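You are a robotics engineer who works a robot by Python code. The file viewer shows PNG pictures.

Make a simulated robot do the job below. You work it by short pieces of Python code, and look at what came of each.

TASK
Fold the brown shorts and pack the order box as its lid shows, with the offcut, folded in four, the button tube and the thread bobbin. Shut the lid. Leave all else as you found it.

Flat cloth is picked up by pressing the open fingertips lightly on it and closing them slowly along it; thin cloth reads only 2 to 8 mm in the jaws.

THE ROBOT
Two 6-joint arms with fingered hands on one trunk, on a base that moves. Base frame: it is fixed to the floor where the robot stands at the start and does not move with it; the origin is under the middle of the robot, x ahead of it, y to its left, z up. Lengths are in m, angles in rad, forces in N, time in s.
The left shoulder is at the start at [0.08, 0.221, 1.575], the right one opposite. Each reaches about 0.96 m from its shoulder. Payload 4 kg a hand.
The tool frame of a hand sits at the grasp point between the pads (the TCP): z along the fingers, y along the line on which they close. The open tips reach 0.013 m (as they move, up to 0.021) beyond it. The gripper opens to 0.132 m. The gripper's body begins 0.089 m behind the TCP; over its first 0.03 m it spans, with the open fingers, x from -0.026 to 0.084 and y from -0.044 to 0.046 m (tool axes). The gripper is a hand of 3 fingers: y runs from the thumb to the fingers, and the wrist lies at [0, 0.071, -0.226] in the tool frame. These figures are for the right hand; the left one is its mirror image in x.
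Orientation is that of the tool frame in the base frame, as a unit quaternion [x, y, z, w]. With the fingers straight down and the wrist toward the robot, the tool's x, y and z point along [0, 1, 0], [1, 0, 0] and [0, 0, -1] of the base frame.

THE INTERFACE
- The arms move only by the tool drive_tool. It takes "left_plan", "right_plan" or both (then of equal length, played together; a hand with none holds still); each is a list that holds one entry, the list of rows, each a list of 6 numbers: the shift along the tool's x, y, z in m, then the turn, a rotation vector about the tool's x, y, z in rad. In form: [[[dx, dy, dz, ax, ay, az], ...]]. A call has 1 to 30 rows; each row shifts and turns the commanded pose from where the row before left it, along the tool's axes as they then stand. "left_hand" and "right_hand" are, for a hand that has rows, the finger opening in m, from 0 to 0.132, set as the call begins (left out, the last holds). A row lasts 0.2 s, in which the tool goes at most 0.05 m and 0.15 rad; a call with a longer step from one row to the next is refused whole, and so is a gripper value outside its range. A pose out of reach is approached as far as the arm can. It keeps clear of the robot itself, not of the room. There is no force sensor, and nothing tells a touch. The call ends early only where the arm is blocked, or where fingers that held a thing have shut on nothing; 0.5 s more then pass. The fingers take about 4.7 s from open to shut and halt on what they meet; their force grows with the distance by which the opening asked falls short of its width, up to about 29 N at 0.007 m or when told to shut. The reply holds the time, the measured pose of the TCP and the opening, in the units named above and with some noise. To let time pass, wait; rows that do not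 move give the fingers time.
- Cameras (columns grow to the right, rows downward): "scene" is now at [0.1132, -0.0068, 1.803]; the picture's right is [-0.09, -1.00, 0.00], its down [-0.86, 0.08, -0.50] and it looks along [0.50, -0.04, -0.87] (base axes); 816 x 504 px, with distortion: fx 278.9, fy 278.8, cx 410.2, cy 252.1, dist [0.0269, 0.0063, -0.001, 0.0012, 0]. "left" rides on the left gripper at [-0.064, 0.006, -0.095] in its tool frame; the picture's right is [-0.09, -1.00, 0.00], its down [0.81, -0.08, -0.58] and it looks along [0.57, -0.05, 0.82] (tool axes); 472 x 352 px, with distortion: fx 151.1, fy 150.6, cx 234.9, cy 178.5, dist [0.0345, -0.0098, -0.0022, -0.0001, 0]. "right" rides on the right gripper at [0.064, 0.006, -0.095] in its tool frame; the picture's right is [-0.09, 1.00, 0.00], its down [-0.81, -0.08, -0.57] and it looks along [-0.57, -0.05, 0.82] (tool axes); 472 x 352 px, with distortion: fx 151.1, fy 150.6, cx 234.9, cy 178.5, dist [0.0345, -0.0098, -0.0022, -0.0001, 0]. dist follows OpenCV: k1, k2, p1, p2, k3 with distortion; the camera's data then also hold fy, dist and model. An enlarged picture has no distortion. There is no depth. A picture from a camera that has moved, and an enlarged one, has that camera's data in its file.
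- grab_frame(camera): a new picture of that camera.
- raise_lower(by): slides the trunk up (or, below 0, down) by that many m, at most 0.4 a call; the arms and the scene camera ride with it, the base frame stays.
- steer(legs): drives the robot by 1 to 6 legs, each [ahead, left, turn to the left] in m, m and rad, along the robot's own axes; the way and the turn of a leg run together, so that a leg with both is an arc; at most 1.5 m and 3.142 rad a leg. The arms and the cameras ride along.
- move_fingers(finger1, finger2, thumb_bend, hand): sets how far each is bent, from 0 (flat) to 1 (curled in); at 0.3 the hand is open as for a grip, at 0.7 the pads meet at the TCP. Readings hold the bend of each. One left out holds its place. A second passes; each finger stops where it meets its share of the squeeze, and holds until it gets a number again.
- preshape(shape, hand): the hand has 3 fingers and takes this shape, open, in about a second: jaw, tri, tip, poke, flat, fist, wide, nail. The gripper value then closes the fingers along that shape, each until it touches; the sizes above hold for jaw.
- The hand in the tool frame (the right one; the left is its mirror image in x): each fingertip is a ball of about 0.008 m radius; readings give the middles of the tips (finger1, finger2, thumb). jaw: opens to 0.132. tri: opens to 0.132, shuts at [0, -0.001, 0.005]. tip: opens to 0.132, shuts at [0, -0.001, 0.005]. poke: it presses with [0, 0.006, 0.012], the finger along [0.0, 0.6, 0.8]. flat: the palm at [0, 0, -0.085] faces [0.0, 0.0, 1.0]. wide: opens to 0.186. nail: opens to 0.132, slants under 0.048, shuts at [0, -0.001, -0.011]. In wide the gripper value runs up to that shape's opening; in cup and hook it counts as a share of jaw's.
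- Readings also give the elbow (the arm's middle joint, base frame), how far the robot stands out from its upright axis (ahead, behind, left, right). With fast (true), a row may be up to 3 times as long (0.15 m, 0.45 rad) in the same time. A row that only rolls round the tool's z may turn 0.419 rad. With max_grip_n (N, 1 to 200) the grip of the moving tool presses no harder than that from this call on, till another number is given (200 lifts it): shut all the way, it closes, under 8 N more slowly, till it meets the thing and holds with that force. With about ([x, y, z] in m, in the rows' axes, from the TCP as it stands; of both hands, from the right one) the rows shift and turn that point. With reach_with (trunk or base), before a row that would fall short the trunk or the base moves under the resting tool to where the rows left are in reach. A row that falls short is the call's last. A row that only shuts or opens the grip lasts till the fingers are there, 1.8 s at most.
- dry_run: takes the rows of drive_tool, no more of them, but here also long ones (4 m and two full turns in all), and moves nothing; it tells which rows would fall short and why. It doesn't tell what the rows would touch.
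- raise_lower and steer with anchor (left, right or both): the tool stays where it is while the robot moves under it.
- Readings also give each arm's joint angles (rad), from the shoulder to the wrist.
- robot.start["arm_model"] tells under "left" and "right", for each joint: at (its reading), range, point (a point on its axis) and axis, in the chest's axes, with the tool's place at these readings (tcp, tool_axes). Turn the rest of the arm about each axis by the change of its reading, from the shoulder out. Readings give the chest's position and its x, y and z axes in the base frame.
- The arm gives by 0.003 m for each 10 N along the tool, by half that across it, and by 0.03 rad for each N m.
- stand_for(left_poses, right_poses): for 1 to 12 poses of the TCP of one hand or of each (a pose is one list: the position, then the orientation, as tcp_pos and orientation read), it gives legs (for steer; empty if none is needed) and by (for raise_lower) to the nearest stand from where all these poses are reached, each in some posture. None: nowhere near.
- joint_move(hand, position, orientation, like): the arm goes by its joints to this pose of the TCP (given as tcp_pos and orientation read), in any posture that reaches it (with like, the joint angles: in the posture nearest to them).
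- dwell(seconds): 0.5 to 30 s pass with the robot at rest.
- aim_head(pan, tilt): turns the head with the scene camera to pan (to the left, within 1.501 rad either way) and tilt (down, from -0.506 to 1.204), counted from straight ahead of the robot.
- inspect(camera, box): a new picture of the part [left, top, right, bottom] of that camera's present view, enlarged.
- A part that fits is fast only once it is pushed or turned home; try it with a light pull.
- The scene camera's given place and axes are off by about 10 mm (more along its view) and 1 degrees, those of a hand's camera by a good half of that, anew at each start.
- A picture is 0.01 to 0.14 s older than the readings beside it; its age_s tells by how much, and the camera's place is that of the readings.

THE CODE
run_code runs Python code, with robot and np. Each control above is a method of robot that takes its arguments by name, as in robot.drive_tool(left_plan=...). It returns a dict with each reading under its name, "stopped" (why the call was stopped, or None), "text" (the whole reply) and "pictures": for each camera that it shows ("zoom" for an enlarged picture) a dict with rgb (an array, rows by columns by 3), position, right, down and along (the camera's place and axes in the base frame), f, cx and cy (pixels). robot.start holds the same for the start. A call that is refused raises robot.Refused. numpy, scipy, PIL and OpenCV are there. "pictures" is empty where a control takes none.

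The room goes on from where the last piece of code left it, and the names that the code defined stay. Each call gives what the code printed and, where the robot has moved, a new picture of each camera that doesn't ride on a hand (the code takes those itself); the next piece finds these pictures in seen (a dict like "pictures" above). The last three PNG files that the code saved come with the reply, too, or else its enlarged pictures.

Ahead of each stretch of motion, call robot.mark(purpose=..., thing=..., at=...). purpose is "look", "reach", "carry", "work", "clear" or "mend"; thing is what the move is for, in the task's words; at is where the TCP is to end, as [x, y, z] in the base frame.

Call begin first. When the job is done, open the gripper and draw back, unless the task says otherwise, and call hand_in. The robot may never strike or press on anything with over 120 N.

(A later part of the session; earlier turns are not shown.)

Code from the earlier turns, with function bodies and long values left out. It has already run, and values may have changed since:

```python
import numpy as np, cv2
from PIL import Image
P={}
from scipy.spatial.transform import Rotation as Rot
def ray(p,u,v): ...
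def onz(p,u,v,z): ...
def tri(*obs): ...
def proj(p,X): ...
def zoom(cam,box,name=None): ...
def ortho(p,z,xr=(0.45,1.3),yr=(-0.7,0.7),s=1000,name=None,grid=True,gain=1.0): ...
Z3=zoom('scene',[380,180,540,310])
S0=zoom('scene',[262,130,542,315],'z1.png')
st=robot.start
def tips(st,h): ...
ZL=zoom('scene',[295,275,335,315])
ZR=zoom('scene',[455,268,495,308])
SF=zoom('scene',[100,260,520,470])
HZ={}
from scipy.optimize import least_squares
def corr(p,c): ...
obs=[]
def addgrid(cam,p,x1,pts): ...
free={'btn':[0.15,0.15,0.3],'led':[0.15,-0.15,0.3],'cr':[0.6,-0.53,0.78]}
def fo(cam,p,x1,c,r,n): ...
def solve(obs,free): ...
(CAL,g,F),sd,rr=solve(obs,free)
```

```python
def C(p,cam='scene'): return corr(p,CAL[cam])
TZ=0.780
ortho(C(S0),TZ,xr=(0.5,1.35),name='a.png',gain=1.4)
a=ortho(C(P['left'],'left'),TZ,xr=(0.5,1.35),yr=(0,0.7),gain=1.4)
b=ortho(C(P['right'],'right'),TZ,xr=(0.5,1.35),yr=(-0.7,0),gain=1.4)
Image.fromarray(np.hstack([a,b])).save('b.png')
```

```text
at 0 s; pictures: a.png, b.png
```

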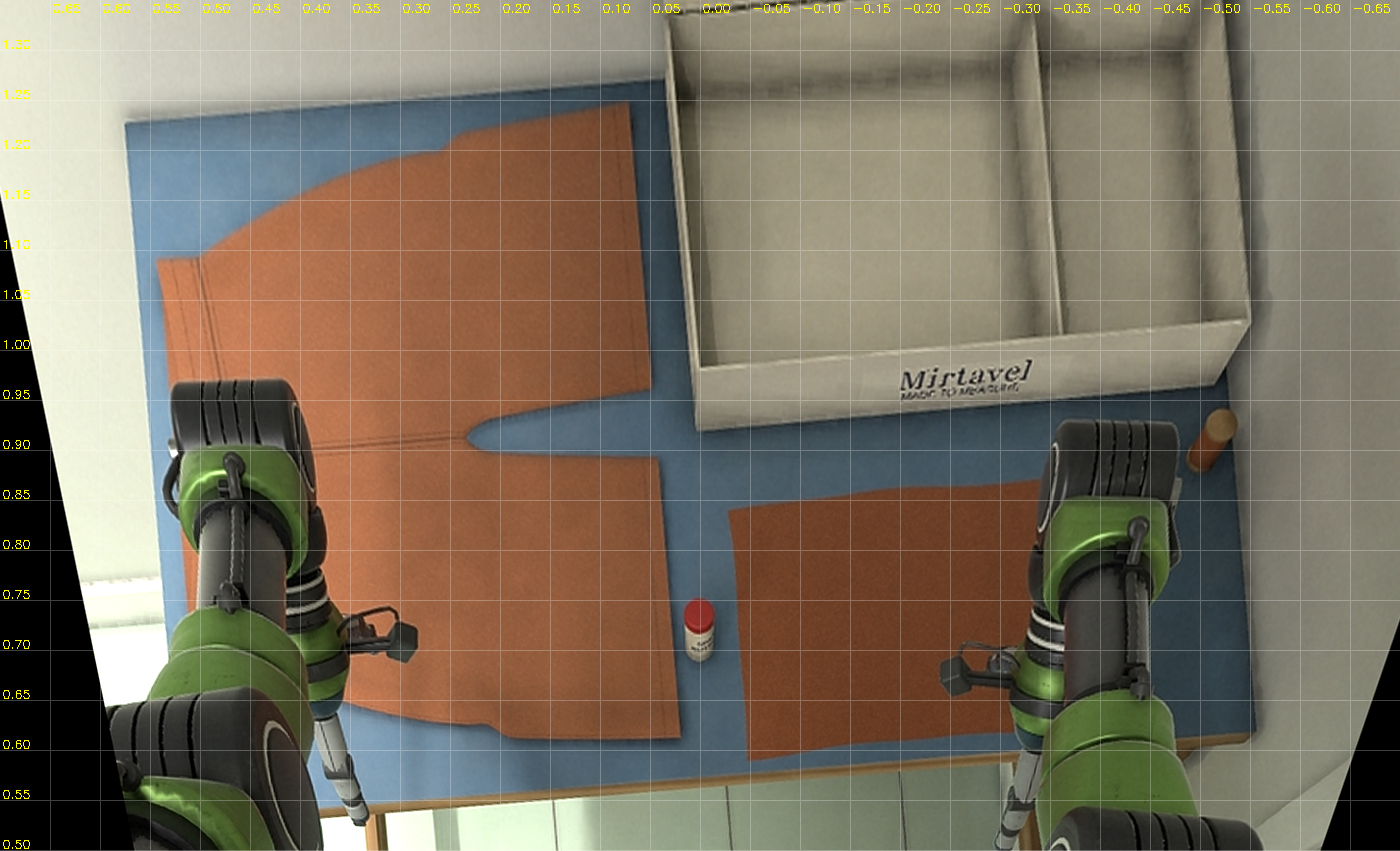

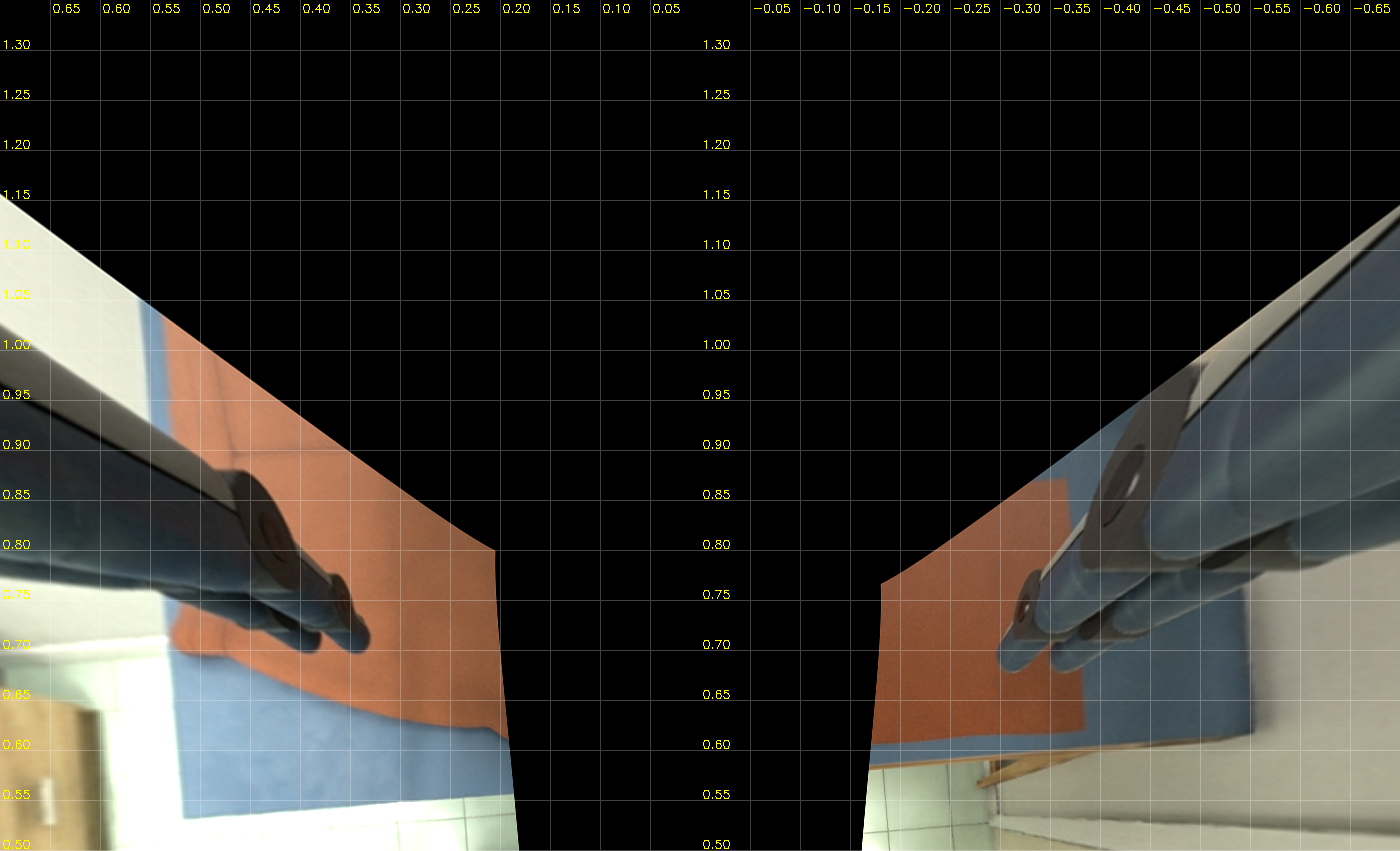

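```python
ZA=zoom('scene',[335,205,415,285],'a.png')
ZB=zoom('scene',[375,66,505,160],'b.png')
ZW=zoom('left',[120,175,190,230])
Image.fromarray(ZW['rgb']).resize((944,704),Image.LANCZOS).save('c.png')
```

```text
at 0 s; pictures: a.png, b.png, c.png
```

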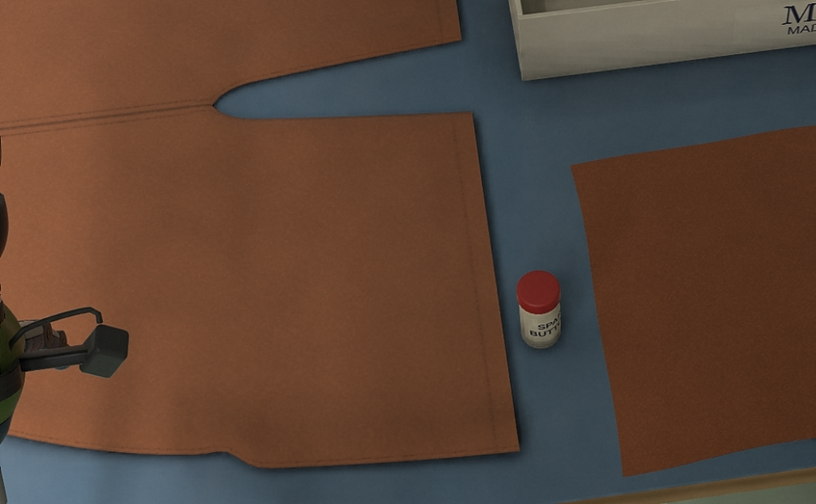

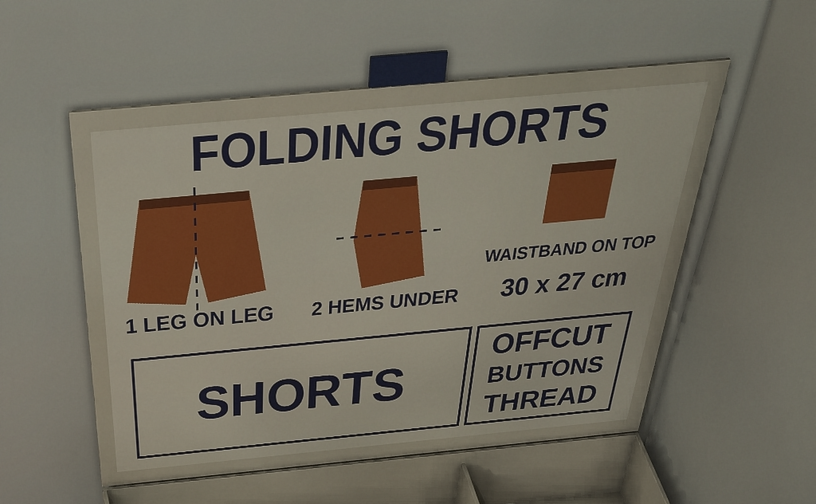

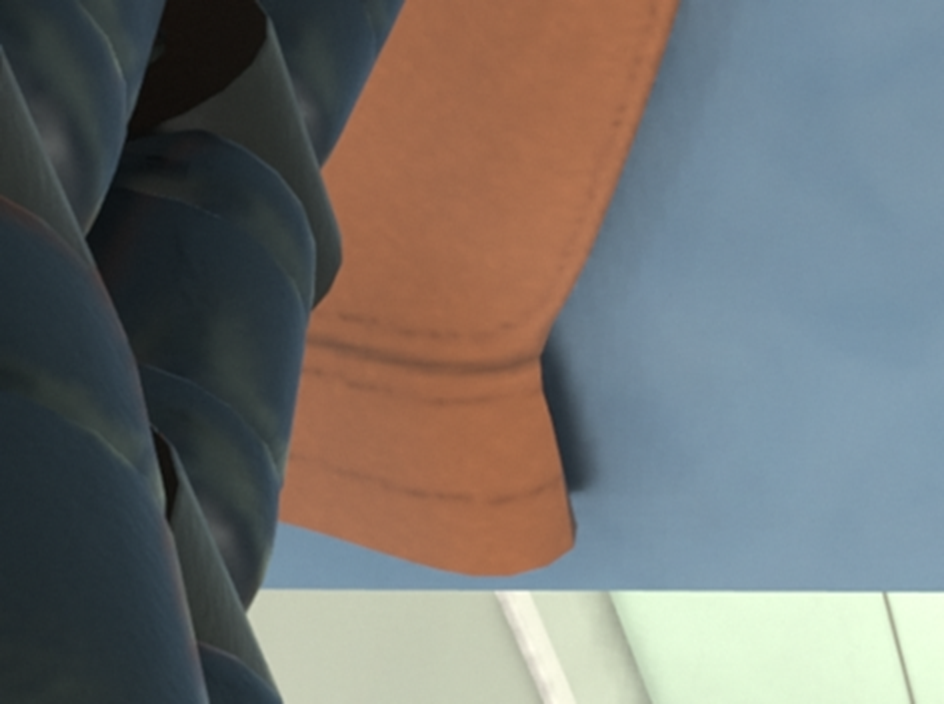

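```python
ZC=zoom('scene',[378,140,510,222],'a.png')
ZD=zoom('scene',[470,175,530,230],'b.png')
ZE=zoom('scene',[335,150,400,220],'c.png')
```

```text
at 0 s; pictures: a.png, b.png, c.png
```

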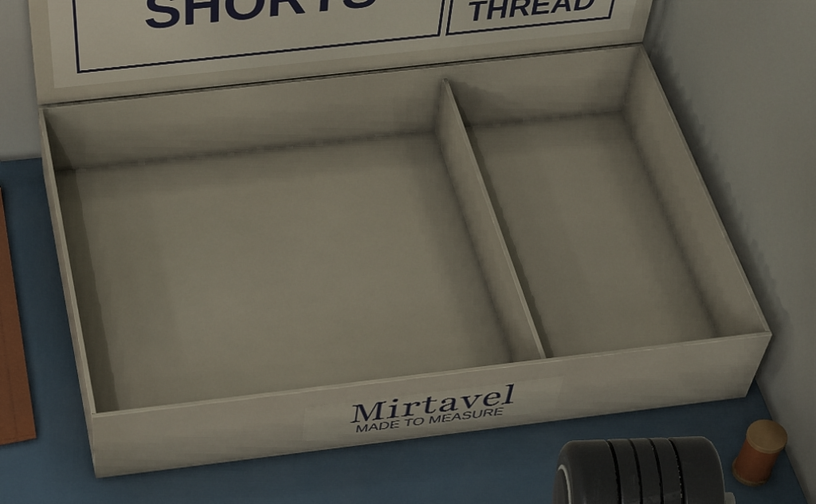

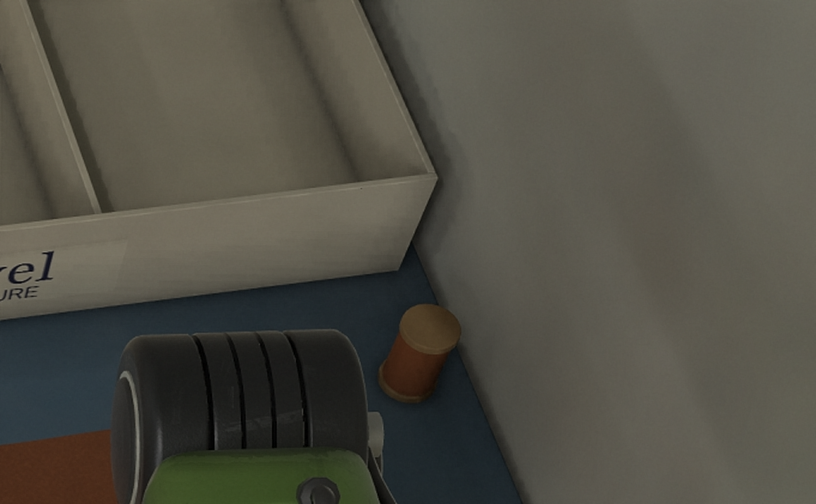

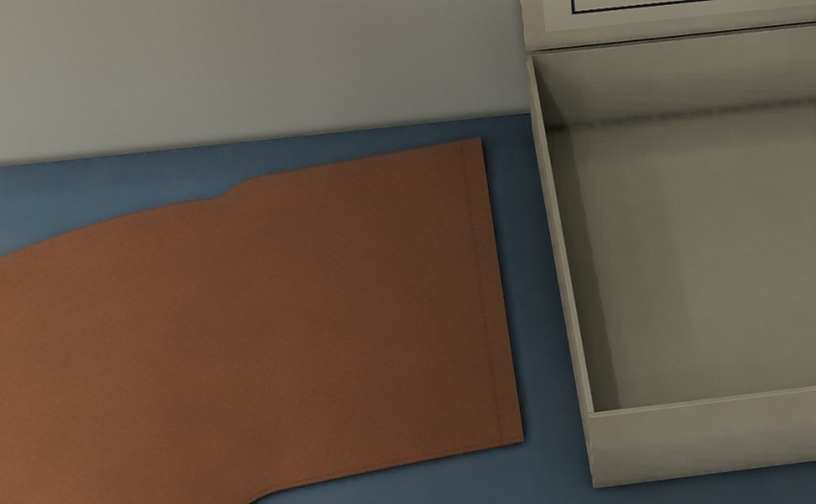

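```python
A0=0.0815
RT=Rot.from_euler('z',A0).as_matrix()
def T(X): return np.asarray(X)@RT      # base->table
def B(X): return np.asarray(X,float)@RT.T    # table->base
def m(p,u,v,z=TZ,cam='scene'): return T(onz(C(p,cam),u,v,z))
def onu(p,u,v,U,cam='scene',ax=0):
    o,d=ray(C(p,cam),u,v);o=T(o);d=T(d);return o+d*(U-o[ax])/d[ax]
print('table',m(S0,75,126),m(S0,357,98),m(Z3,669,336),m(HZ['left'],(723-1)/3,(785-1)/3,cam='left'))
fl=m(ZC,97,478);fr=m(ZC,747,396);print('box bottom',fl,fr)
tl=onu(ZC,92,414,fl[0]);tr=onu(ZC,771,334,fr[0]);print('top',tl,tr)
BH=(tl[2]+tr[2])/2
print('back top',m(ZC,39,107,BH),m(ZC,645,45,BH),'div',m(ZC,546,357,BH),m(ZC,446,79,BH),m(ZC,546,357,BH-.01),m(ZC,446,79,BH-.01))
print('floor',m(ZC,58,170,TZ+.004),m(ZC,436,131,TZ+.004),m(ZC,624,111,TZ+.004))
print('lid',onu(ZB,69,112,fl[1],ax=1),onu(ZB,731,59,fr[1],ax=1),onu(ZB,104,486,fl[1],ax=1),onu(ZB,640,431,fr[1],ax=1))
for U in [1.28,1.3,1.32]: print(U,'lid',onu(ZB,69,112,U),onu(ZB,731,59,U),'tab',onu(ZB,370,56,U),onu(ZB,448,50,U),onu(ZB,368,87,U))
print('tube',m(ZA,541,329),[m(ZA,539,289,z) for z in (0.83,0.835,0.84)],m(ZA,517,290,.835),m(ZA,561,288,.835))
print('bobbin',m(ZD,406,380),[m(ZD,430,327,z) for z in (0.83,0.835,0.84)],m(ZD,400,328,.835),m(ZD,461,326,.835))
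zz=TZ+0.008
print('shorts hems',m(ZA,519,451,zz),m(ZA,472,112,zz),m(ZE,523,441,zz),m(ZE,481,137,zz),'crotch',m(ZA,213,104,zz),'waist far',m(S0,82,180,zz))
print('offcut',m(ZA,623,476),m(ZA,571,166),m(HZ['right'],(963-1)/3,(617-1)/3,cam='right'),m(P['right'],1372/3,487/3,cam='right'))
for c,r in [(0,163),(400,137)]:
    print('skirting',T(onz(C(SF),*proj(SF,[1.4-r/600,1.6-c/600,0])[0],0)))
for c,r in [(1278,540),(1262,300)]:
    print('skirting r',T(onz(C(SF),*proj(SF,[1.4-r/600,1.6-c/600,0])[0],0)))
for c,r in [(653,511),(672,509),(1252,470)]:
    print('leg',T(onz(C(SF),*proj(SF,[1.4-r/600,1.6-c/600,0])[0],0)))
```

```text
table [1.2678 0.4734 0.78  ] [ 1.2655 -0.063   0.78  ] [ 0.5708 -0.6023  0.78  ] [0.571  0.4722 0.78  ]
box bottom [ 0.9154 -0.0722  0.78  ] [ 0.9196 -0.5923  0.78  ]
top [ 0.9154 -0.0716  0.8557] [ 0.9196 -0.5899  0.8519]
back top [ 1.246  -0.0696  0.8538] [ 1.2481 -0.5885  0.8538] div [ 0.921  -0.414   0.8538] [ 1.2309 -0.4103  0.8538] [ 0.9294 -0.4182  0.8438] [ 1.2424 -0.4144  0.8438]
floor [ 1.2468 -0.0813  0.784 ] [ 1.247  -0.4148  0.784 ] [ 1.2478 -0.586   0.784 ]
lid [ 1.3309 -0.0722  1.1527] [ 1.2801 -0.5923  1.1825] [ 1.2834 -0.0722  0.8245] [ 1.258  -0.5923  0.8484]
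1.28 lid [ 1.28   -0.0696  1.1808] [ 1.28   -0.5922  1.1825] tab [ 1.28   -0.3002  1.2053] [ 1.28   -0.3608  1.2054] [ 1.28   -0.3005  1.1824]
1.3 lid [ 1.3    -0.0706  1.1698] [ 1.3    -0.6021  1.1715] tab [ 1.3    -0.3052  1.1946] [ 1.3    -0.3667  1.1947] [ 1.3    -0.3055  1.1713]
1.32 lid [ 1.32   -0.0717  1.1587] [ 1.32   -0.612   1.1605] tab [ 1.32   -0.3101  1.184 ] [ 1.32   -0.3727  1.1841] [ 1.32   -0.3104  1.1603]
tube [ 0.7016 -0.0566  0.78  ] [array([ 0.7037, -0.0571,  0.83  ]), array([ 0.7007, -0.0569,  0.835 ]), array([ 0.6977, -0.0567,  0.84  ])] [ 0.7021 -0.0424  0.835 ] [ 0.6992 -0.0714  0.835 ]
bobbin [ 0.8479 -0.5715  0.78  ] [array([ 0.8429, -0.5675,  0.83  ]), array([ 0.8392, -0.5647,  0.835 ]), array([ 0.8355, -0.5619,  0.84  ])] [ 0.8408 -0.5496  0.835 ] [ 0.8375 -0.5803  0.835 ]
shorts hems [ 0.608  -0.0298  0.788 ] [ 0.8868 -0.0305  0.788 ] [ 0.955  -0.0299  0.788 ] [ 1.2402 -0.0307  0.788 ] crotch [0.9225 0.157  0.788 ] waist far [1.1201 0.4473 0.788 ]
offcut [ 0.5834 -0.0951  0.78  ] [ 0.8336 -0.0963  0.78  ] [ 0.588  -0.4345  0.78  ] [ 0.8414 -0.4357  0.78  ]
skirting [1.26  1.515 0.   ]
skirting [1.2628 0.8439 0.    ]
skirting r [ 0.4811 -0.5956  0.    ]
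skirting r [ 0.8928 -0.5982  0.    ]
leg [0.6007 0.4598 0.    ]
leg [0.602  0.4276 0.    ]
leg [ 0.6034 -0.5599  0.    ]
at 0 s; pictures: none, as the robot has not moved
```

```python
AM=robot.start['arm_model']
JI=[0,1,3,4,5,6]
def fk(h,q):
    a=AM[h];R=np.eye(3);t=np.zeros(3);pts=[];axs=[]
    for i in JI:
        ax=np.array(a['axis'][i]);ax=ax/np.linalg.norm(ax);p=np.array(a['point'][i])
        pts.append(R@p+t);axs.append(R@ax)
        th=q[i]-a['at'][i];K=np.array([[0,-ax[2],ax[1]],[ax[2],0,-ax[0]],[-ax[1],ax[0],0]])
        Ri=np.eye(3)+np.sin(th)*K+(1-np.cos(th))*K@K
        t=R@(p-Ri@p)+t;R=R@Ri
    Rt=R@TOOL0[h]
    return R@np.array(a['tcp'])+t,Rt,np.array(pts),np.array(axs)
TOOL0={h:Rot.from_matrix(np.array(AM[h]['tool_axes']).T).as_matrix() for h in AM}
LO={h:np.array(AM[h]['range'])[:,0] for h in AM};HI={h:np.array(AM[h]['range'])[:,1] for h in AM}
def ik(h,p,R,q0,it=60):
    q=np.array(q0,float)
    for k in range(it):
        pp,RR,pts,axs=fk(h,q)
        e=np.concatenate([p-pp,0.3*Rot.from_matrix(R@RR.T).as_rotvec()])
        if np.linalg.norm(e)<2e-4:break
        J=np.vstack([np.cross(axs,pp-pts).T,0.3*axs.T])
        dq=J.T@np.linalg.solve(J@J.T+1e-4*np.eye(6),e)
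        n=np.abs(dq).max()
        if n>0.3:dq*=0.3/n
        q[JI]+=dq;q=np.clip(q,LO[h],HI[h])
    return q,np.linalg.norm(e)
RDN=np.array([[0,1,0],[1,0,0],[0,0,-1.]])
def ori(yaw=0,tu=0,tv=0):
    """table frame; yaw of tool y from +u (deg, ccw); tu: fingers lean to point +u; tv: to point +v"""
    return Rot.from_rotvec(np.radians([tv,-tu,0])).as_matrix()@Rot.from_euler('z',yaw,degrees=True).as_matrix()@RDN
def tochest(p,R,stand):
    u,v,hd,z=stand
    Rc=Rot.from_euler('z',hd).as_matrix()@Rot.from_euler('y',-0.0032).as_matrix()
    o=np.array([u,v,z])+Rc@[0.0066,0,0]
    return Rc.T@(np.array(p)-o),Rc.T@R,Rc,o
def iks(h,p,R,stand,q0):
    pc,Rc,_,_=tochest(p,R,stand);return ik(h,pc,Rc,q0)
def allik(h,p,R,stand):
    out=[]
    for j5 in(-2,0,2):
        for j6 in(-1,1):
            for j7 in(-2.5,0,2.5):
                q,e=iks(h,p,R,stand,[0,0.5,0,0.8,j5,j6,j7])
                if e<1e-3 and not any(np.abs(q-o).max()<0.05 for o in out):out.append(q)
    return out
print(fk('right',st['right_joint angles'])[:2])
for yaw in [0,60,90,120,150,165,180,-165,-150,-120,-90,-60]:
    print(yaw,'R',[q.round(2) for q in allik('right',[1.21,0.02,0.80],ori(yaw),(0.43,0.15,0,1.25))],'L',[q.round(2) for q in allik('left',[1.10,0.41,0.80],ori(yaw),(0.43,0.15,0,1.25))])
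```

```text
(array([ 0.5276, -0.2695, -0.6649]), array([[ 0.0003,  1.    ,  0.0044],
       [ 1.    , -0.0003, -0.0002],
       [-0.0002,  0.0044, -1.    ]]))
0 R [] L []
60 R [] L []
90 R [] L [array([ 0.19,  0.65,  0.  ,  1.17,  0.73, -1.88,  1.6 ]), array([ 0.19,  0.65,  0.  ,  1.17, -2.42,  1.88, -1.54])]
120 R [array([-0.23,  1.04,  0.  ,  0.43, -0.69, -1.31, -1.74]), array([-0.23,  1.04,  0.  ,  0.44,  2.45,  1.31,  1.4 ])] L [array([ 0.18,  0.54,  0.  ,  1.36, -2.49,  1.62, -1.1 ]), array([ 0.18,  0.54,  0.  ,  1.36,  0.65, -1.62,  2.04])]
150 R [array([-0.2 ,  0.84,  0.  ,  0.82, -0.48, -1.15, -2.34]), array([-0.2 ,  0.84,  0.  ,  0.82,  2.66,  1.15,  0.8 ])] L [array([ 0.14,  0.46,  0.  ,  1.49, -2.73,  1.39, -0.62]), array([ 0.14,  0.46,  0.  ,  1.49,  0.41, -1.39,  2.52])]
165 R [array([-0.17,  0.79,  0.  ,  0.91, -0.31, -1.08, -2.65]), array([-0.17,  0.79,  0.  ,  0.91,  2.83,  1.08,  0.49])] L [array([ 0.11,  0.43,  0.  ,  1.53,  0.24, -1.32,  2.79])]
180 R [array([-0.14,  0.77,  0.  ,  0.95, -0.11, -1.04, -2.98])] L []
-165 R [array([-0.12,  0.77,  0.  ,  0.95,  0.11, -1.04,  2.97])] L [array([ 0.04,  0.42,  0.  ,  1.54, -0.15, -1.29, -2.93])]
-150 R [array([-0.09,  0.79,  0.  ,  0.91,  0.31, -1.08,  2.65]), array([-0.09,  0.79,  0.  ,  0.91, -2.83,  1.08, -0.49])] L [array([ 0.01,  0.44,  0.  ,  1.52, -0.33, -1.35, -2.66]), array([0.01, 0.44, 0.  , 1.52, 2.81, 1.35, 0.49])]
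-120 R [array([-0.04,  0.91,  0.  ,  0.69, -2.53,  1.24, -1.1 ]), array([-0.04,  0.91,  0.  ,  0.69,  0.61, -1.24,  2.05])] L [array([-0.04,  0.51,  0.  ,  1.4 , -0.61, -1.55, -2.16]), array([-0.04,  0.51,  0.  ,  1.4 ,  2.54,  1.55,  0.98])]
-90 R [] L [array([-0.05,  0.62,  0.  ,  1.22, -0.72, -1.82, -1.71]), array([-0.05,  0.62,  0.  ,  1.22,  2.42,  1.82,  1.43])]
-60 R [] L []
at 0 s; pictures: none, as the robot has not moved
```

```python
from scipy.spatial.transform import Slerp
from scipy.interpolate import PchipInterpolator
S=dict(robot.start);CMD={}
def meas(h,s=None):
    s=s or S
    return T(s[h+'_tcp_pos']),RT.T@Rot.from_quat(s[h+'_orientation']).as_matrix()
def stand(s=None):
    s=s or S;x,y,hd=s['robot x, y, heading'];p=T([x,y,0]);return (p[0],p[1],hd-A0,s['chest position'][2])
def upd(r,sync=False):
    S.update({k:v for k,v in r.items() if k not in('pictures',)})
    if r.get('stopped'):print('STOPPED',r['stopped']);sync=True
    if sync:
        for h in('left','right'):CMD[h]=meas(h)
    return r
upd(robot.start,True)
def yawof(R):return np.degrees(np.arctan2(R[1,1],R[0,1]))
def show():
    print('t',S['t'],'stand',np.round(stand(),4))
    for h in('left','right'):
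        p,R=meas(h);print(h,p,'err',(p-CMD[h][0])*1000,'rot',Rot.from_matrix(R@CMD[h][1].T).as_rotvec().round(3),'yaw %.0f'%yawof(R),'w',S[h+'_grip_width'],'q',S[h+'_joint angles'],'\n   tips',S[h+'_fingertips'],S[h+'_bend'])
def tipsT(h):
    p,R=meas(h);return p+np.array(S[h+'_fingertips'])@R.T
def path(keys,n,ease=True):
    """keys: list of [u,v,z,yaw,tu,tv], evenly spaced in time; returns n poses after the first"""
    K=np.array(keys,float);f=PchipInterpolator(np.linspace(0,1,len(K)),K) 
    s=np.arange(1,n+1)/n
    if ease:s=0.5*s+0.5*(3*s*s-2*s**3)
    return [(k[:3],ori(*k[3:])) for k in f(s)]
def rows(p0,poses):
    out=[];p,R=p0
    for p2,R2 in poses:
        out.append([float(x) for x in np.concatenate([R.T@(p2-p),Rot.from_matrix(R.T@R2).as_rotvec()])]);p,R=p2,R2
    return out
def check(h,poses,stn,q0,verbose=True):
    q=np.array(q0,float);Q=[];E=[];W=[]
    for p,R in poses:
        q,e=iks(h,p,R,stn,q);Q.append(q);E.append(e)
        _,_,Rc,o=tochest(p,R,stn);pts=fk(h,q)[2]@Rc.T+o;W.append(pts[[2,4]])
    Q=np.array(Q);W=np.array(W)
    mar=np.minimum(Q-LO[h],HI[h]-Q)[:,JI].min(0)
    if verbose:print(h,'maxerr %.4f'%max(E),'bad',[i for i,e in enumerate(E) if e>1e-3],'margin',mar.round(2),'maxstep',np.abs(np.diff(np.vstack([q0,Q]),axis=0)).max().round(2),'qend',q.round(2),'elbow',W[-1,0].round(2),'minz %.2f'%W[:,0,2].min(),'wrist',W[-1,1].round(2))
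    return q,W
def drive(left=None,right=None,lh=None,rh=None,dry=False,**kw):
    a={}
    for h,ps in(('left',left),('right',right)):
        if ps is not None:
            rw=np.array(rows(CMD[h],ps));a[h+'_plan']=[rw.tolist()]
            assert np.linalg.norm(rw[:,:3],axis=1).max()<=0.05 and np.linalg.norm(rw[:,3:],axis=1).max()<=0.15,(h,np.linalg.norm(rw[:,:3],axis=1).max(),np.linalg.norm(rw[:,3:],axis=1).max())
    if dry:
        r=robot.dry_run(**a);print(r['text'][:600]);return r
    if lh is not None:a['left_hand']=lh
    if rh is not None:a['right_hand']=rh
    r=robot.drive_tool(**a,**kw)
    for h,ps in(('left',left),('right',right)):
        if ps is not None:CMD[h]=ps[-1]
    upd(r);return r
def key(h):
    p,R=CMD[h]
    def f(x):return Rot.from_matrix(ori(*x).T@R).as_rotvec()
    x=least_squares(f,[yawof(R),0,0]).x
    return np.concatenate([p,x])
def legto(u,v,hd):
    u0,v0,h0,_=stand();d=Rot.from_euler('z',-h0).apply([u-u0,v-v0,0])[:2];th=hd-h0
    if abs(th)>1e-4:
        V=np.array([[np.sin(th),-(1-np.cos(th))],[1-np.cos(th),np.sin(th)]])/th;d=np.linalg.solve(V,d)
    return [float(d[0]),float(d[1]),float(th)]
def mark(purpose,thing,at):robot.mark(purpose=purpose,thing=thing,at=[float(x) for x in B(at[:3])])
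print(stand(),key('left'),key('right'))
for zc in (1.25,1.3,1.35):
  st1=(0.41,0.12,0,zc);st2=(0.17,0.12,0,zc);print(zc)
  qr,_=check('right',path([[1.21,0.01,0.80,160,0,0],[1.15,0.01,0.92,160,5,0],[1.04,0.01,1.02,160,10,0]],10),st1,[-0.17,0.79,0,0.91,-0.31,-1.08,-2.65])
  check('right',path([[0.80,0.01,1.02,160,10,0],[0.70,0.01,0.92,160,25,0],[0.62,0.01,0.81,160,40,0]],10),st2,qr)
  ql,_=check('left',path([[1.10,0.40,0.80,-160,0,0],[1.08,0.40,0.86,-160,5,0],[1.04,0.40,0.92,-160,10,0]],10),st1,[0.01,0.44,0,1.52,-0.33,-1.35,-2.66])
  check('left',path([[0.80,0.40,0.92,-160,10,0],[0.76,0.40,0.86,-160,25,0],[0.73,0.40,0.81,-160,40,0]],10),st2,ql)
```

```text
(np.float64(-0.0018552005200523714), np.float64(-0.003059122591593448), -0.0785, 1.575) [ 0.5834  0.2542  0.9065 -4.5075  0.      0.    ] [ 0.5099 -0.3119  0.9067 -4.6696 -0.1615  0.0132]
1.25
right maxerr 0.0001 bad [] margin [1.57 1.29 0.61 2.42 0.23 0.25] maxstep 0.16 qend [-0.3   0.6   0.    1.96 -0.44 -1.77 -2.75] elbow [ 0.73 -0.03  0.96] minz 0.96 wrist [0.94 0.03 1.23]
right maxerr 0.0001 bad [] margin [1.2  0.72 0.22 1.71 0.26 0.27] maxstep 0.17 qend [-0.67 -0.44  0.    2.25 -1.15 -0.99 -1.79] elbow [ 0.16 -0.18  0.89] minz 0.87 wrist [0.42 0.03 0.94]
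left maxerr 0.0002 bad [] margin [1.79 1.53 0.6  2.67 0.51 0.09] maxstep 0.21 qend [ 0.08  0.38  0.    1.97 -0.16 -1.5  -2.91] elbow [0.67 0.35 0.92] minz 0.92 wrist [0.94 0.38 1.13]
left maxerr 0.0000 bad [] margin [1.74 0.9  0.42 2.65 0.56 0.1 ] maxstep 0.13 qend [ 0.12 -0.25  0.    2.11 -0.21 -0.5  -2.71] elbow [0.2  0.33 0.88] minz 0.87 wrist [0.53 0.38 0.94]
1.3
right maxerr 0.0001 bad [] margin [1.57 1.26 0.56 2.42 0.34 0.3 ] maxstep 0.31 qend [-0.3   0.5   0.    1.94 -0.44 -1.67 -2.7 ] elbow [ 0.7  -0.04  0.99] minz 0.99 wrist [0.94 0.03 1.23]
right maxerr 0.0001 bad [] margin [1.2  0.71 0.32 1.62 0.37 0.32] maxstep 0.19 qend [-0.67 -0.44  0.    2.11 -1.24 -0.94 -1.62] elbow [ 0.15 -0.18  0.95] minz 0.92 wrist [0.42 0.03 0.94]
left maxerr 0.0001 bad [] margin [1.79 1.45 0.65 2.66 0.64 0.11] maxstep 0.2 qend [ 0.08  0.3   0.    1.91 -0.17 -1.37 -2.89] elbow [0.64 0.35 0.95] minz 0.95 wrist [0.94 0.38 1.13]
left maxerr 0.0000 bad [] margin [1.74 0.89 0.53 2.58 0.69 0.12] maxstep 0.13 qend [ 0.12 -0.27  0.    1.97 -0.29 -0.36 -2.63] elbow [0.19 0.33 0.93] minz 0.92 wrist [0.53 0.38 0.94]
1.35
right maxerr 0.0086 bad [0] margin [1.57 1.18 0.26 2.34 0.45 0.36] maxstep 0.61 qend [-0.3   0.42  0.    1.9  -0.44 -1.55 -2.64] elbow [ 0.67 -0.05  1.02] minz 1.02 wrist [0.94 0.03 1.23]
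right maxerr 0.0001 bad [] margin [1.2  0.72 0.42 1.51 0.49 0.38] maxstep 0.2 qend [-0.67 -0.43  0.    1.95 -1.35 -0.9  -1.45] elbow [ 0.16 -0.18  0.99] minz 0.97 wrist [0.42 0.03 0.94]
left maxerr 0.0001 bad [] margin [1.79 1.39 0.73 2.65 0.77 0.14] maxstep 0.33 qend [ 0.08  0.24  0.    1.84 -0.17 -1.23 -2.87] elbow [0.62 0.35 1.  ] minz 1.00 wrist [0.94 0.38 1.13]
left maxerr 0.0002 bad [] margin [1.74 0.89 0.64 2.4  0.83 0.14] maxstep 0.13 qend [ 0.13 -0.26  0.    1.82 -0.46 -0.22 -2.45] elbow [0.19 0.33 0.98] minz 0.97 wrist [0.53 0.38 0.94]
at 0 s; pictures: none, as the robot has not moved
```

```python
mark('reach','brown shorts',[0.97,0.42,0.906])
r=upd(robot.steer(legs=[legto(0.41,0.12,0)]),True)
print(r['text']);show()
```

```text
t: 3.3
left_tcp_pos: [0.9332, 0.5013, 0.9074]
left_orientation: [0.676, 0.737, 0.001, 0.0]
left_grip_width: 0.132
left_shape: jaw
left_bend: [0.3, 0.3, 0.3]
left_fingertips: [[-0.0122, 0.0731, 0.004], [0.0121, 0.0736, 0.0047], [0.0, -0.0757, 0.0038]]
left_joint angles: [0.145, 0.613, 0.0, 0.599, -0.096, -1.899, -0.14]
left_elbow: [0.703, 0.438, 1.29]
right_tcp_pos: [0.9538, -0.0693, 0.9074]
right_orientation: [0.677, 0.736, 0.0, 0.0]
right_grip_width: 0.132
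right_shape: jaw
right_bend: [0.3, 0.3, 0.3]
right_fingertips: [[0.0119, 0.0737, 0.0056], [-0.0119, 0.0739, 0.0047], [0.0001, -0.0741, 0.0047]]
right_joint angles: [0.093, 0.464, 0.0, 0.852, -0.066, -2.011, -0.099]
right_elbow: [0.701, -0.06, 1.257]
trunk travel left (down, up): [-0.828, 0.012]
robot x, y, heading: [0.4015, 0.1552, 0.084]
stands out: [0.69, 0.29, 0.34, 0.31]
chest position: [0.4038, 0.155, 1.5751]
chest axes: [[0.9966, 0.0829, -0.0017], [-0.0829, 0.9966, 0.0003], [0.0017, -0.0002, 1.0]]
head pan, tilt: [-0.089, 1.045]
t 3.3 stand [0.4128 0.122  0.0025 1.5751]
left [0.9709 0.4237 0.9074] err [0. 0. 0.] rot [0. 0. 0.] yaw 0 w 0.132 q [0.145, 0.613, 0.0, 0.599, -0.096, -1.899, -0.14] 
   tips [[-0.0122, 0.0731, 0.004], [0.0121, 0.0736, 0.0047], [0.0, -0.0757, 0.0038]] [0.3, 0.3, 0.3]
right [ 0.945  -0.1467  0.9074] err [0. 0. 0.] rot [0. 0. 0.] yaw 0 w 0.132 q [0.093, 0.464, 0.0, 0.852, -0.066, -2.011, -0.099] 
   tips [[0.0119, 0.0737, 0.0056], [-0.0119, 0.0739, 0.0047], [0.0001, -0.0741, 0.0047]] [0.3, 0.3, 0.3]
at 3 s; pictures: scene
```

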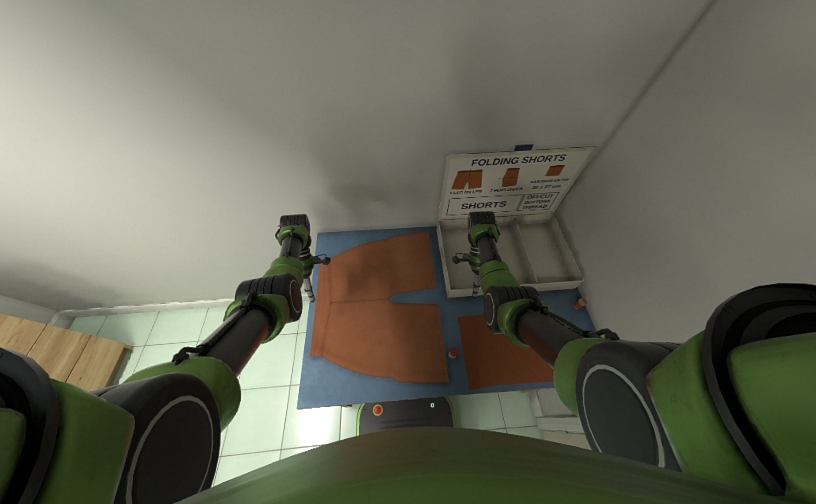

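```python
def orthoT(p,z,ur=(0.5,1.35),vr=(-0.7,0.6),s=1000,name=None,gain=1.3,cam='scene',marks=None):
    q=C(p,cam);q=dict(q)
    for k in('position','right','down','along'):q[k]=T(q[k])
    im=ortho(q,z,ur,vr,s,None,True,gain)
    for mk in marks or []:
        cv2.circle(im,(int(round((vr[1]-mk[1])*s)),int(round((ur[1]-mk[0])*s))),4,(0,255,0),1)
    if name:Image.fromarray(im).save(name)
    return im
S1=zoom('scene',[290,215,600,415],'a.png')
orthoT(S1,TZ,name='b.png')
H1={}
for c in('left','right'):H1[c]=robot.grab_frame(camera=c)['pictures'][c]
Image.fromarray(np.hstack([H1['left']['rgb'],H1['right']['rgb']])).resize((1888,704),Image.LANCZOS).save('c.png')
```

```text
at 3 s; pictures: a.png, b.png, c.png
```

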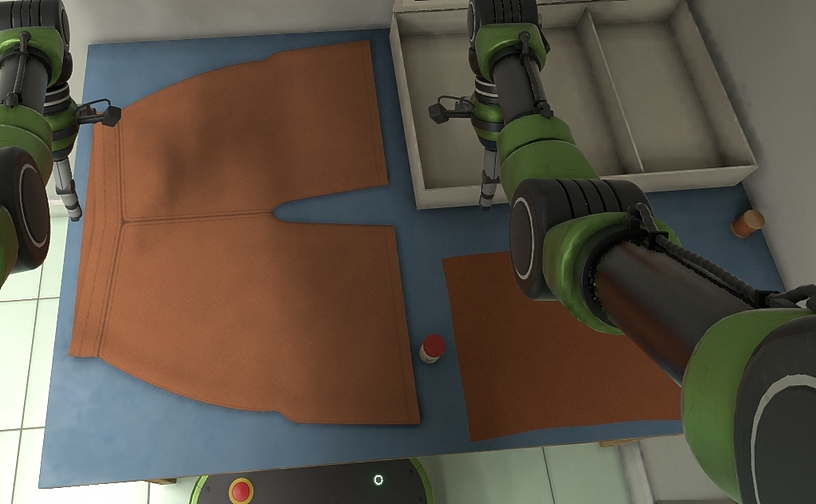

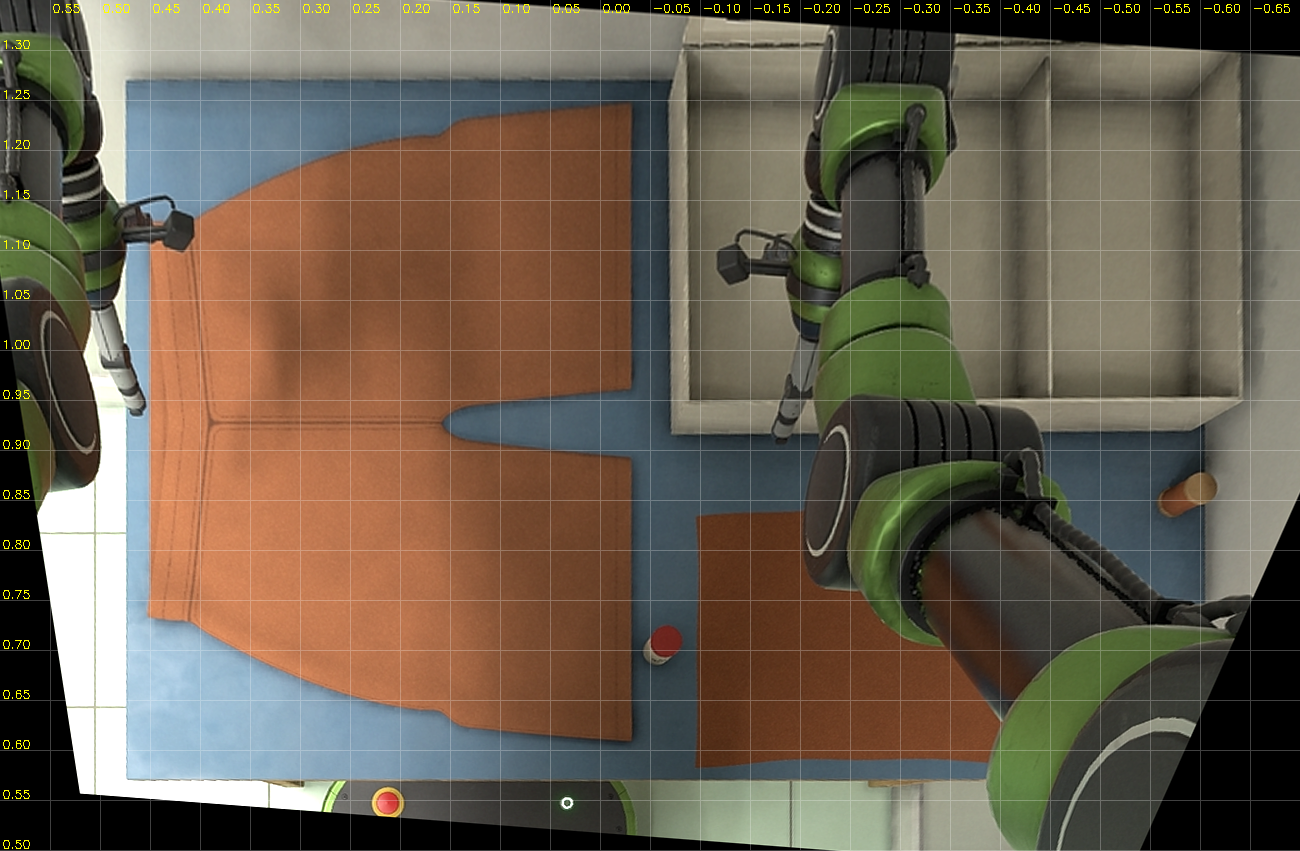

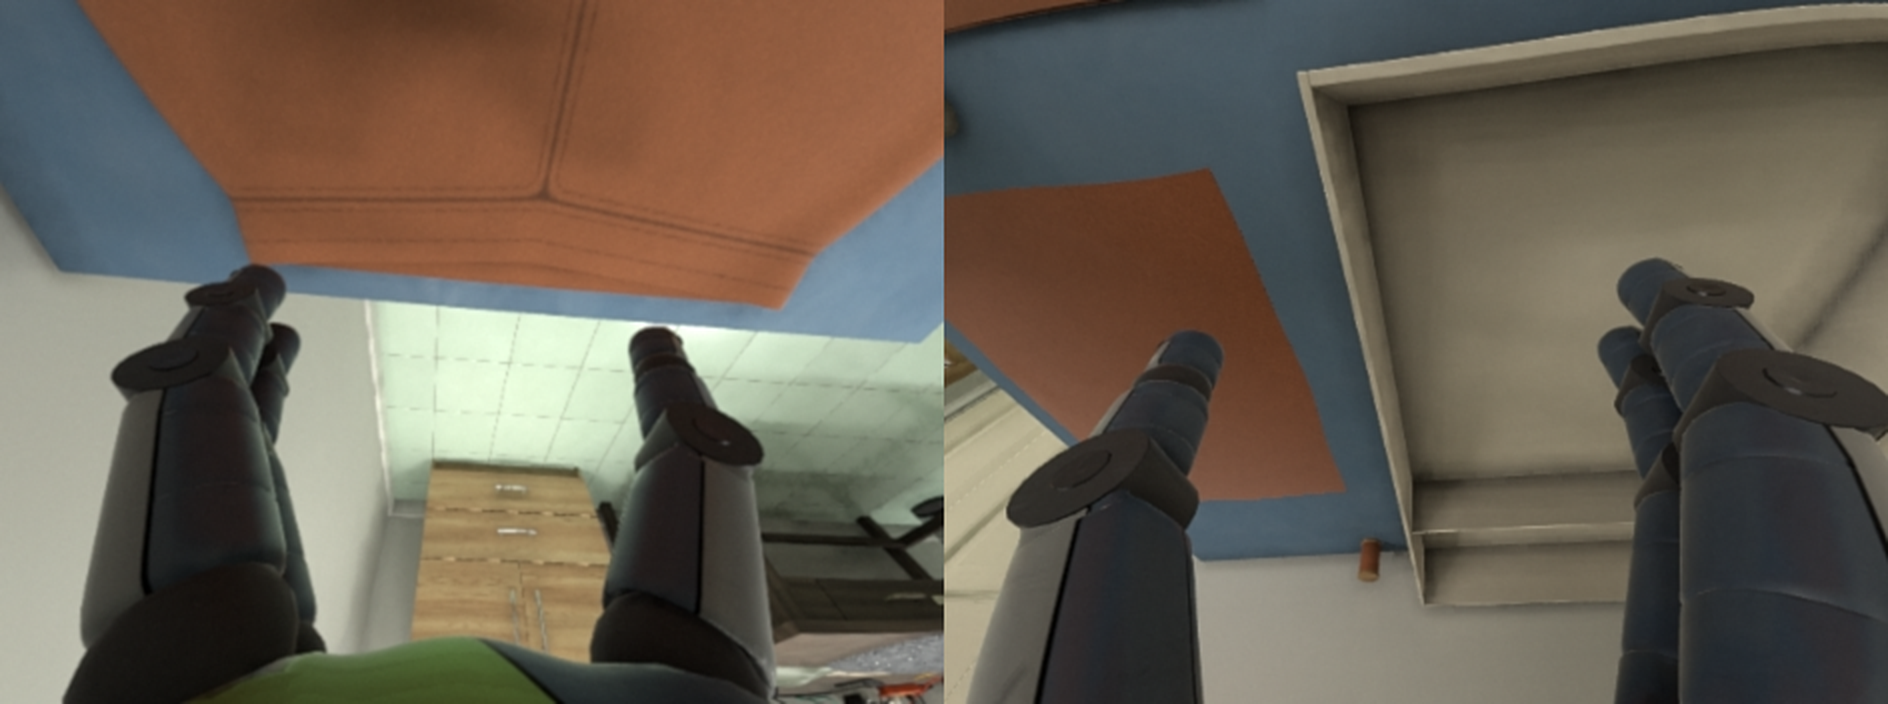

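```python
def triT(*o):
    X,e=tri(*[(C(p,c),u,v) for p,c,u,v in o]);return T(X),np.round(np.array(e)*1000,1)
L1,R1=H1['left'],H1['right']
def hl(u,v):return (L1,'left',u/2-.25,v/2-.25)
def hr(u,v):return (R1,'right',(u-944)/2-.25,v/2-.25)
print('offcut far-left',triT((S1,'scene',442,259),(ZA,'scene',571,166),hr(1209,169)))
print('offcut far-left scene only',triT((S1,'scene',442,259),(ZA,'scene',571,166)))
print('offcut near-left',triT((S1,'scene',471,441),(ZA,'scene',623,476)))
print('offcut far-right',triT(hr(1346,491),(P['right'],'right',1372/3,487/3)))
print('table far-left',triT((S1,'scene',89,44),(S0,'scene',75,126),hl(62,272)))
print('table near-left',triT((S1,'scene',39,488),(HZ['left'],'left',722/3,784/3),hl(920,342)))
print('table near-right',triT((Z3,'scene',669,336),(HZ['right'],'right',917/3,878/3),hr(1201,560)))
print('box top fl',triT((S1,'scene',416,189),(ZC,'scene',92,414),hr(1297,72)))
print('box top fr',triT((S1,'scene',757,167),(ZC,'scene',771,334),hr(1421,604)))
print('hem near outer',triT((S1,'scene',419,423),(ZA,'scene',519,451)))
print('hem near inner',triT((S1,'scene',394,226),(ZA,'scene',472,112)))
print('hem far inner',triT((S1,'scene',388,184),(ZE,'scene',523,441)))
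print('hem far outer',triT((S1,'scene',369,40),(ZE,'scene',481,137)))
print('waist T',triT((S1,'scene',124,222),hl(546,195)))
print('tube top',triT((S1,'scene',433,346),(ZA,'scene',539,289)))
print('bobbin top',triT((S1,'scene',754,220),(ZD,'scene',430,327),hr(1368,575)))
ZB1=zoom('scene',[435,135,605,225],'a.png')
ZT1=zoom('scene',[500,135,550,165],'b.png')
```

```text
offcut far-left (array([ 0.8329, -0.097 ,  0.7812]), array([0.8, 0.8, 0.1]))
offcut far-left scene only (array([ 0.8324, -0.0968,  0.7823]), array([0.7, 0.7]))
offcut near-left (array([ 0.5828, -0.0955,  0.782 ]), array([0.6, 0.6]))
offcut far-right (array([ 0.8387, -0.4338,  0.781 ]), array([0.8, 0.8]))
table far-left (array([1.2759, 0.4766, 0.7727]), array([1.4, 0.1, 1.3]))
table near-left (array([0.5709, 0.4728, 0.7797]), array([0.2, 0.1, 0.2]))
table near-right (array([ 0.5714, -0.6034,  0.7783]), array([0.2, 1.3, 1.2]))
box top fl (array([ 0.9176, -0.0685,  0.8528]), array([7.5, 3.3, 4.5]))
box top fr (array([ 0.9191, -0.5896,  0.8504]), array([0.8, 1.6, 2.3]))
hem near outer (array([ 0.6099, -0.0296,  0.7838]), array([0.2, 0.2]))
hem near inner (array([ 0.8889, -0.0307,  0.7854]), array([0.2, 0.2]))
hem far inner (array([ 0.9618, -0.0306,  0.7799]), array([0.5, 0.5]))
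hem far outer (array([ 1.2403, -0.0305,  0.7877]), array([0.3, 0.3]))
waist T (array([0.9241, 0.3864, 0.7882]), array([1., 1.]))
tube top (array([ 0.6978, -0.0555,  0.8389]), array([1.3, 1.3]))
bobbin top (array([ 0.8472, -0.5715,  0.8213]), array([0.8, 1.7, 1.2]))
at 3 s; pictures: a.png, b.png
```

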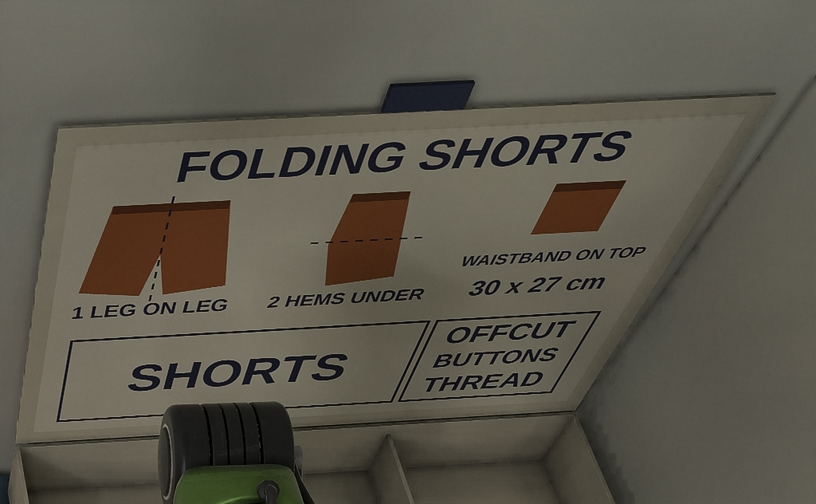

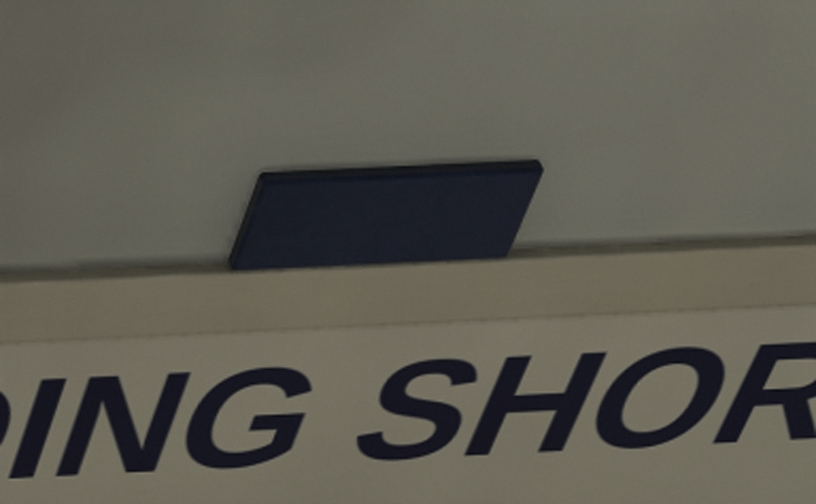

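```python
print('lid tl',triT((ZB1,'scene',58,128),(ZB,'scene',69,112)),'tr',triT((ZB1,'scene',775,94),(ZB,'scene',731,59)))
print('tab',triT((ZT1,'scene',260,180),(ZB,'scene',370,57)),triT((ZT1,'scene',543,167),(ZB,'scene',448,51)))
pr=path([key('right'),[1.07,0.005,0.93,155,0,0]],24);pl=path([key('left'),[1.03,0.385,0.92,-155,0,0]],24)
check('right',pr,stand(),S['right_joint angles']);check('left',pl,stand(),S['left_joint angles'])
r=drive(pl,pr,dry=True)
```

```text
lid tl (array([ 1.271 , -0.0692,  1.1858]), array([0., 0.])) tr (array([ 1.2766, -0.5905,  1.1842]), array([0.2, 0.2]))
tab (array([ 1.2728, -0.2985,  1.2083]), array([0., 0.])) (array([ 1.2734, -0.3589,  1.2082]), array([0., 0.]))
right maxerr 0.0000 bad [] margin [1.61 1.6  0.74 2.15 0.01 0.8 ] maxstep 0.1 qend [-0.25  0.45  0.    0.93 -0.55 -0.89 -2.2 ] elbow [ 0.69 -0.05  1.26] minz 1.25 wrist [1.01 0.03 1.16]
left maxerr 0.0000 bad [] margin [1.73 1.42 0.54 2.15 0.12 0.43] maxstep 0.12 qend [ 0.02  0.27  0.    1.18 -0.36 -0.83 -2.57] elbow [0.63 0.35 1.22] minz 1.22 wrist [0.97 0.36 1.15]
every row is in reach
left fingertips at the last pose, as now bent (base frame): [[0.925, 0.441, 0.915], [0.937, 0.42, 0.915], [1.06, 0.505, 0.916]]
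right fingertips at the last pose, as now bent (base frame): [[0.993, 0.107, 0.925], [1.001, 0.129, 0.925], [1.137, 0.066, 0.926]]
at 3 s; pictures: scene
```

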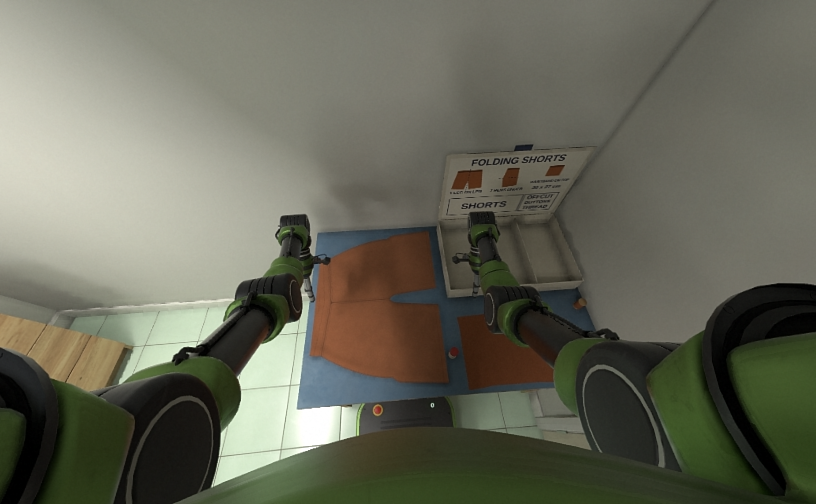

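```python
mark('reach','brown shorts',[1.07,0.005,0.93])
r=drive(pl,pr,lh=0.075,rh=0.075);show();print(S['stands out'])
def hands(name='c.png',gain=1.2):
    H={}
    for c in('left','right'):H[c]=robot.grab_frame(camera=c)['pictures'][c]
    im=np.clip(np.hstack([H['left']['rgb'],H['right']['rgb']])*gain,0,255).astype(np.uint8)
    Image.fromarray(im).resize((1888,704),Image.LANCZOS).save(name);return H
H2=hands()
```

```text
t 9.5 stand [0.413  0.122  0.0025 1.575 ]
left [1.0293 0.3852 0.9206] err [-0.7257  0.1855  0.6   ] rot [ 0.004 -0.005 -0.003] yaw -155 w 0.0768 q [0.023, 0.26, 0.0, 1.201, -0.36, -0.831, -2.574] 
   tips [[-0.0114, 0.0461, 0.0061], [0.0116, 0.0464, 0.0051], [0.0005, -0.0475, 0.0047]] [0.47, 0.47, 0.46]
right [1.07   0.0051 0.9302] err [-0.0324  0.1111  0.2   ] rot [-0.001 -0.003 -0.001] yaw 155 w 0.076 q [-0.255, 0.447, 0.0, 0.951, -0.555, -0.901, -2.208] 
   tips [[0.0118, 0.0445, 0.0056], [-0.012, 0.0446, 0.0052], [0.0004, -0.0462, 0.0045]] [0.47, 0.47, 0.46]
[0.73, 0.29, 0.34, 0.31]
at 10 s; pictures: scene, c.png
```

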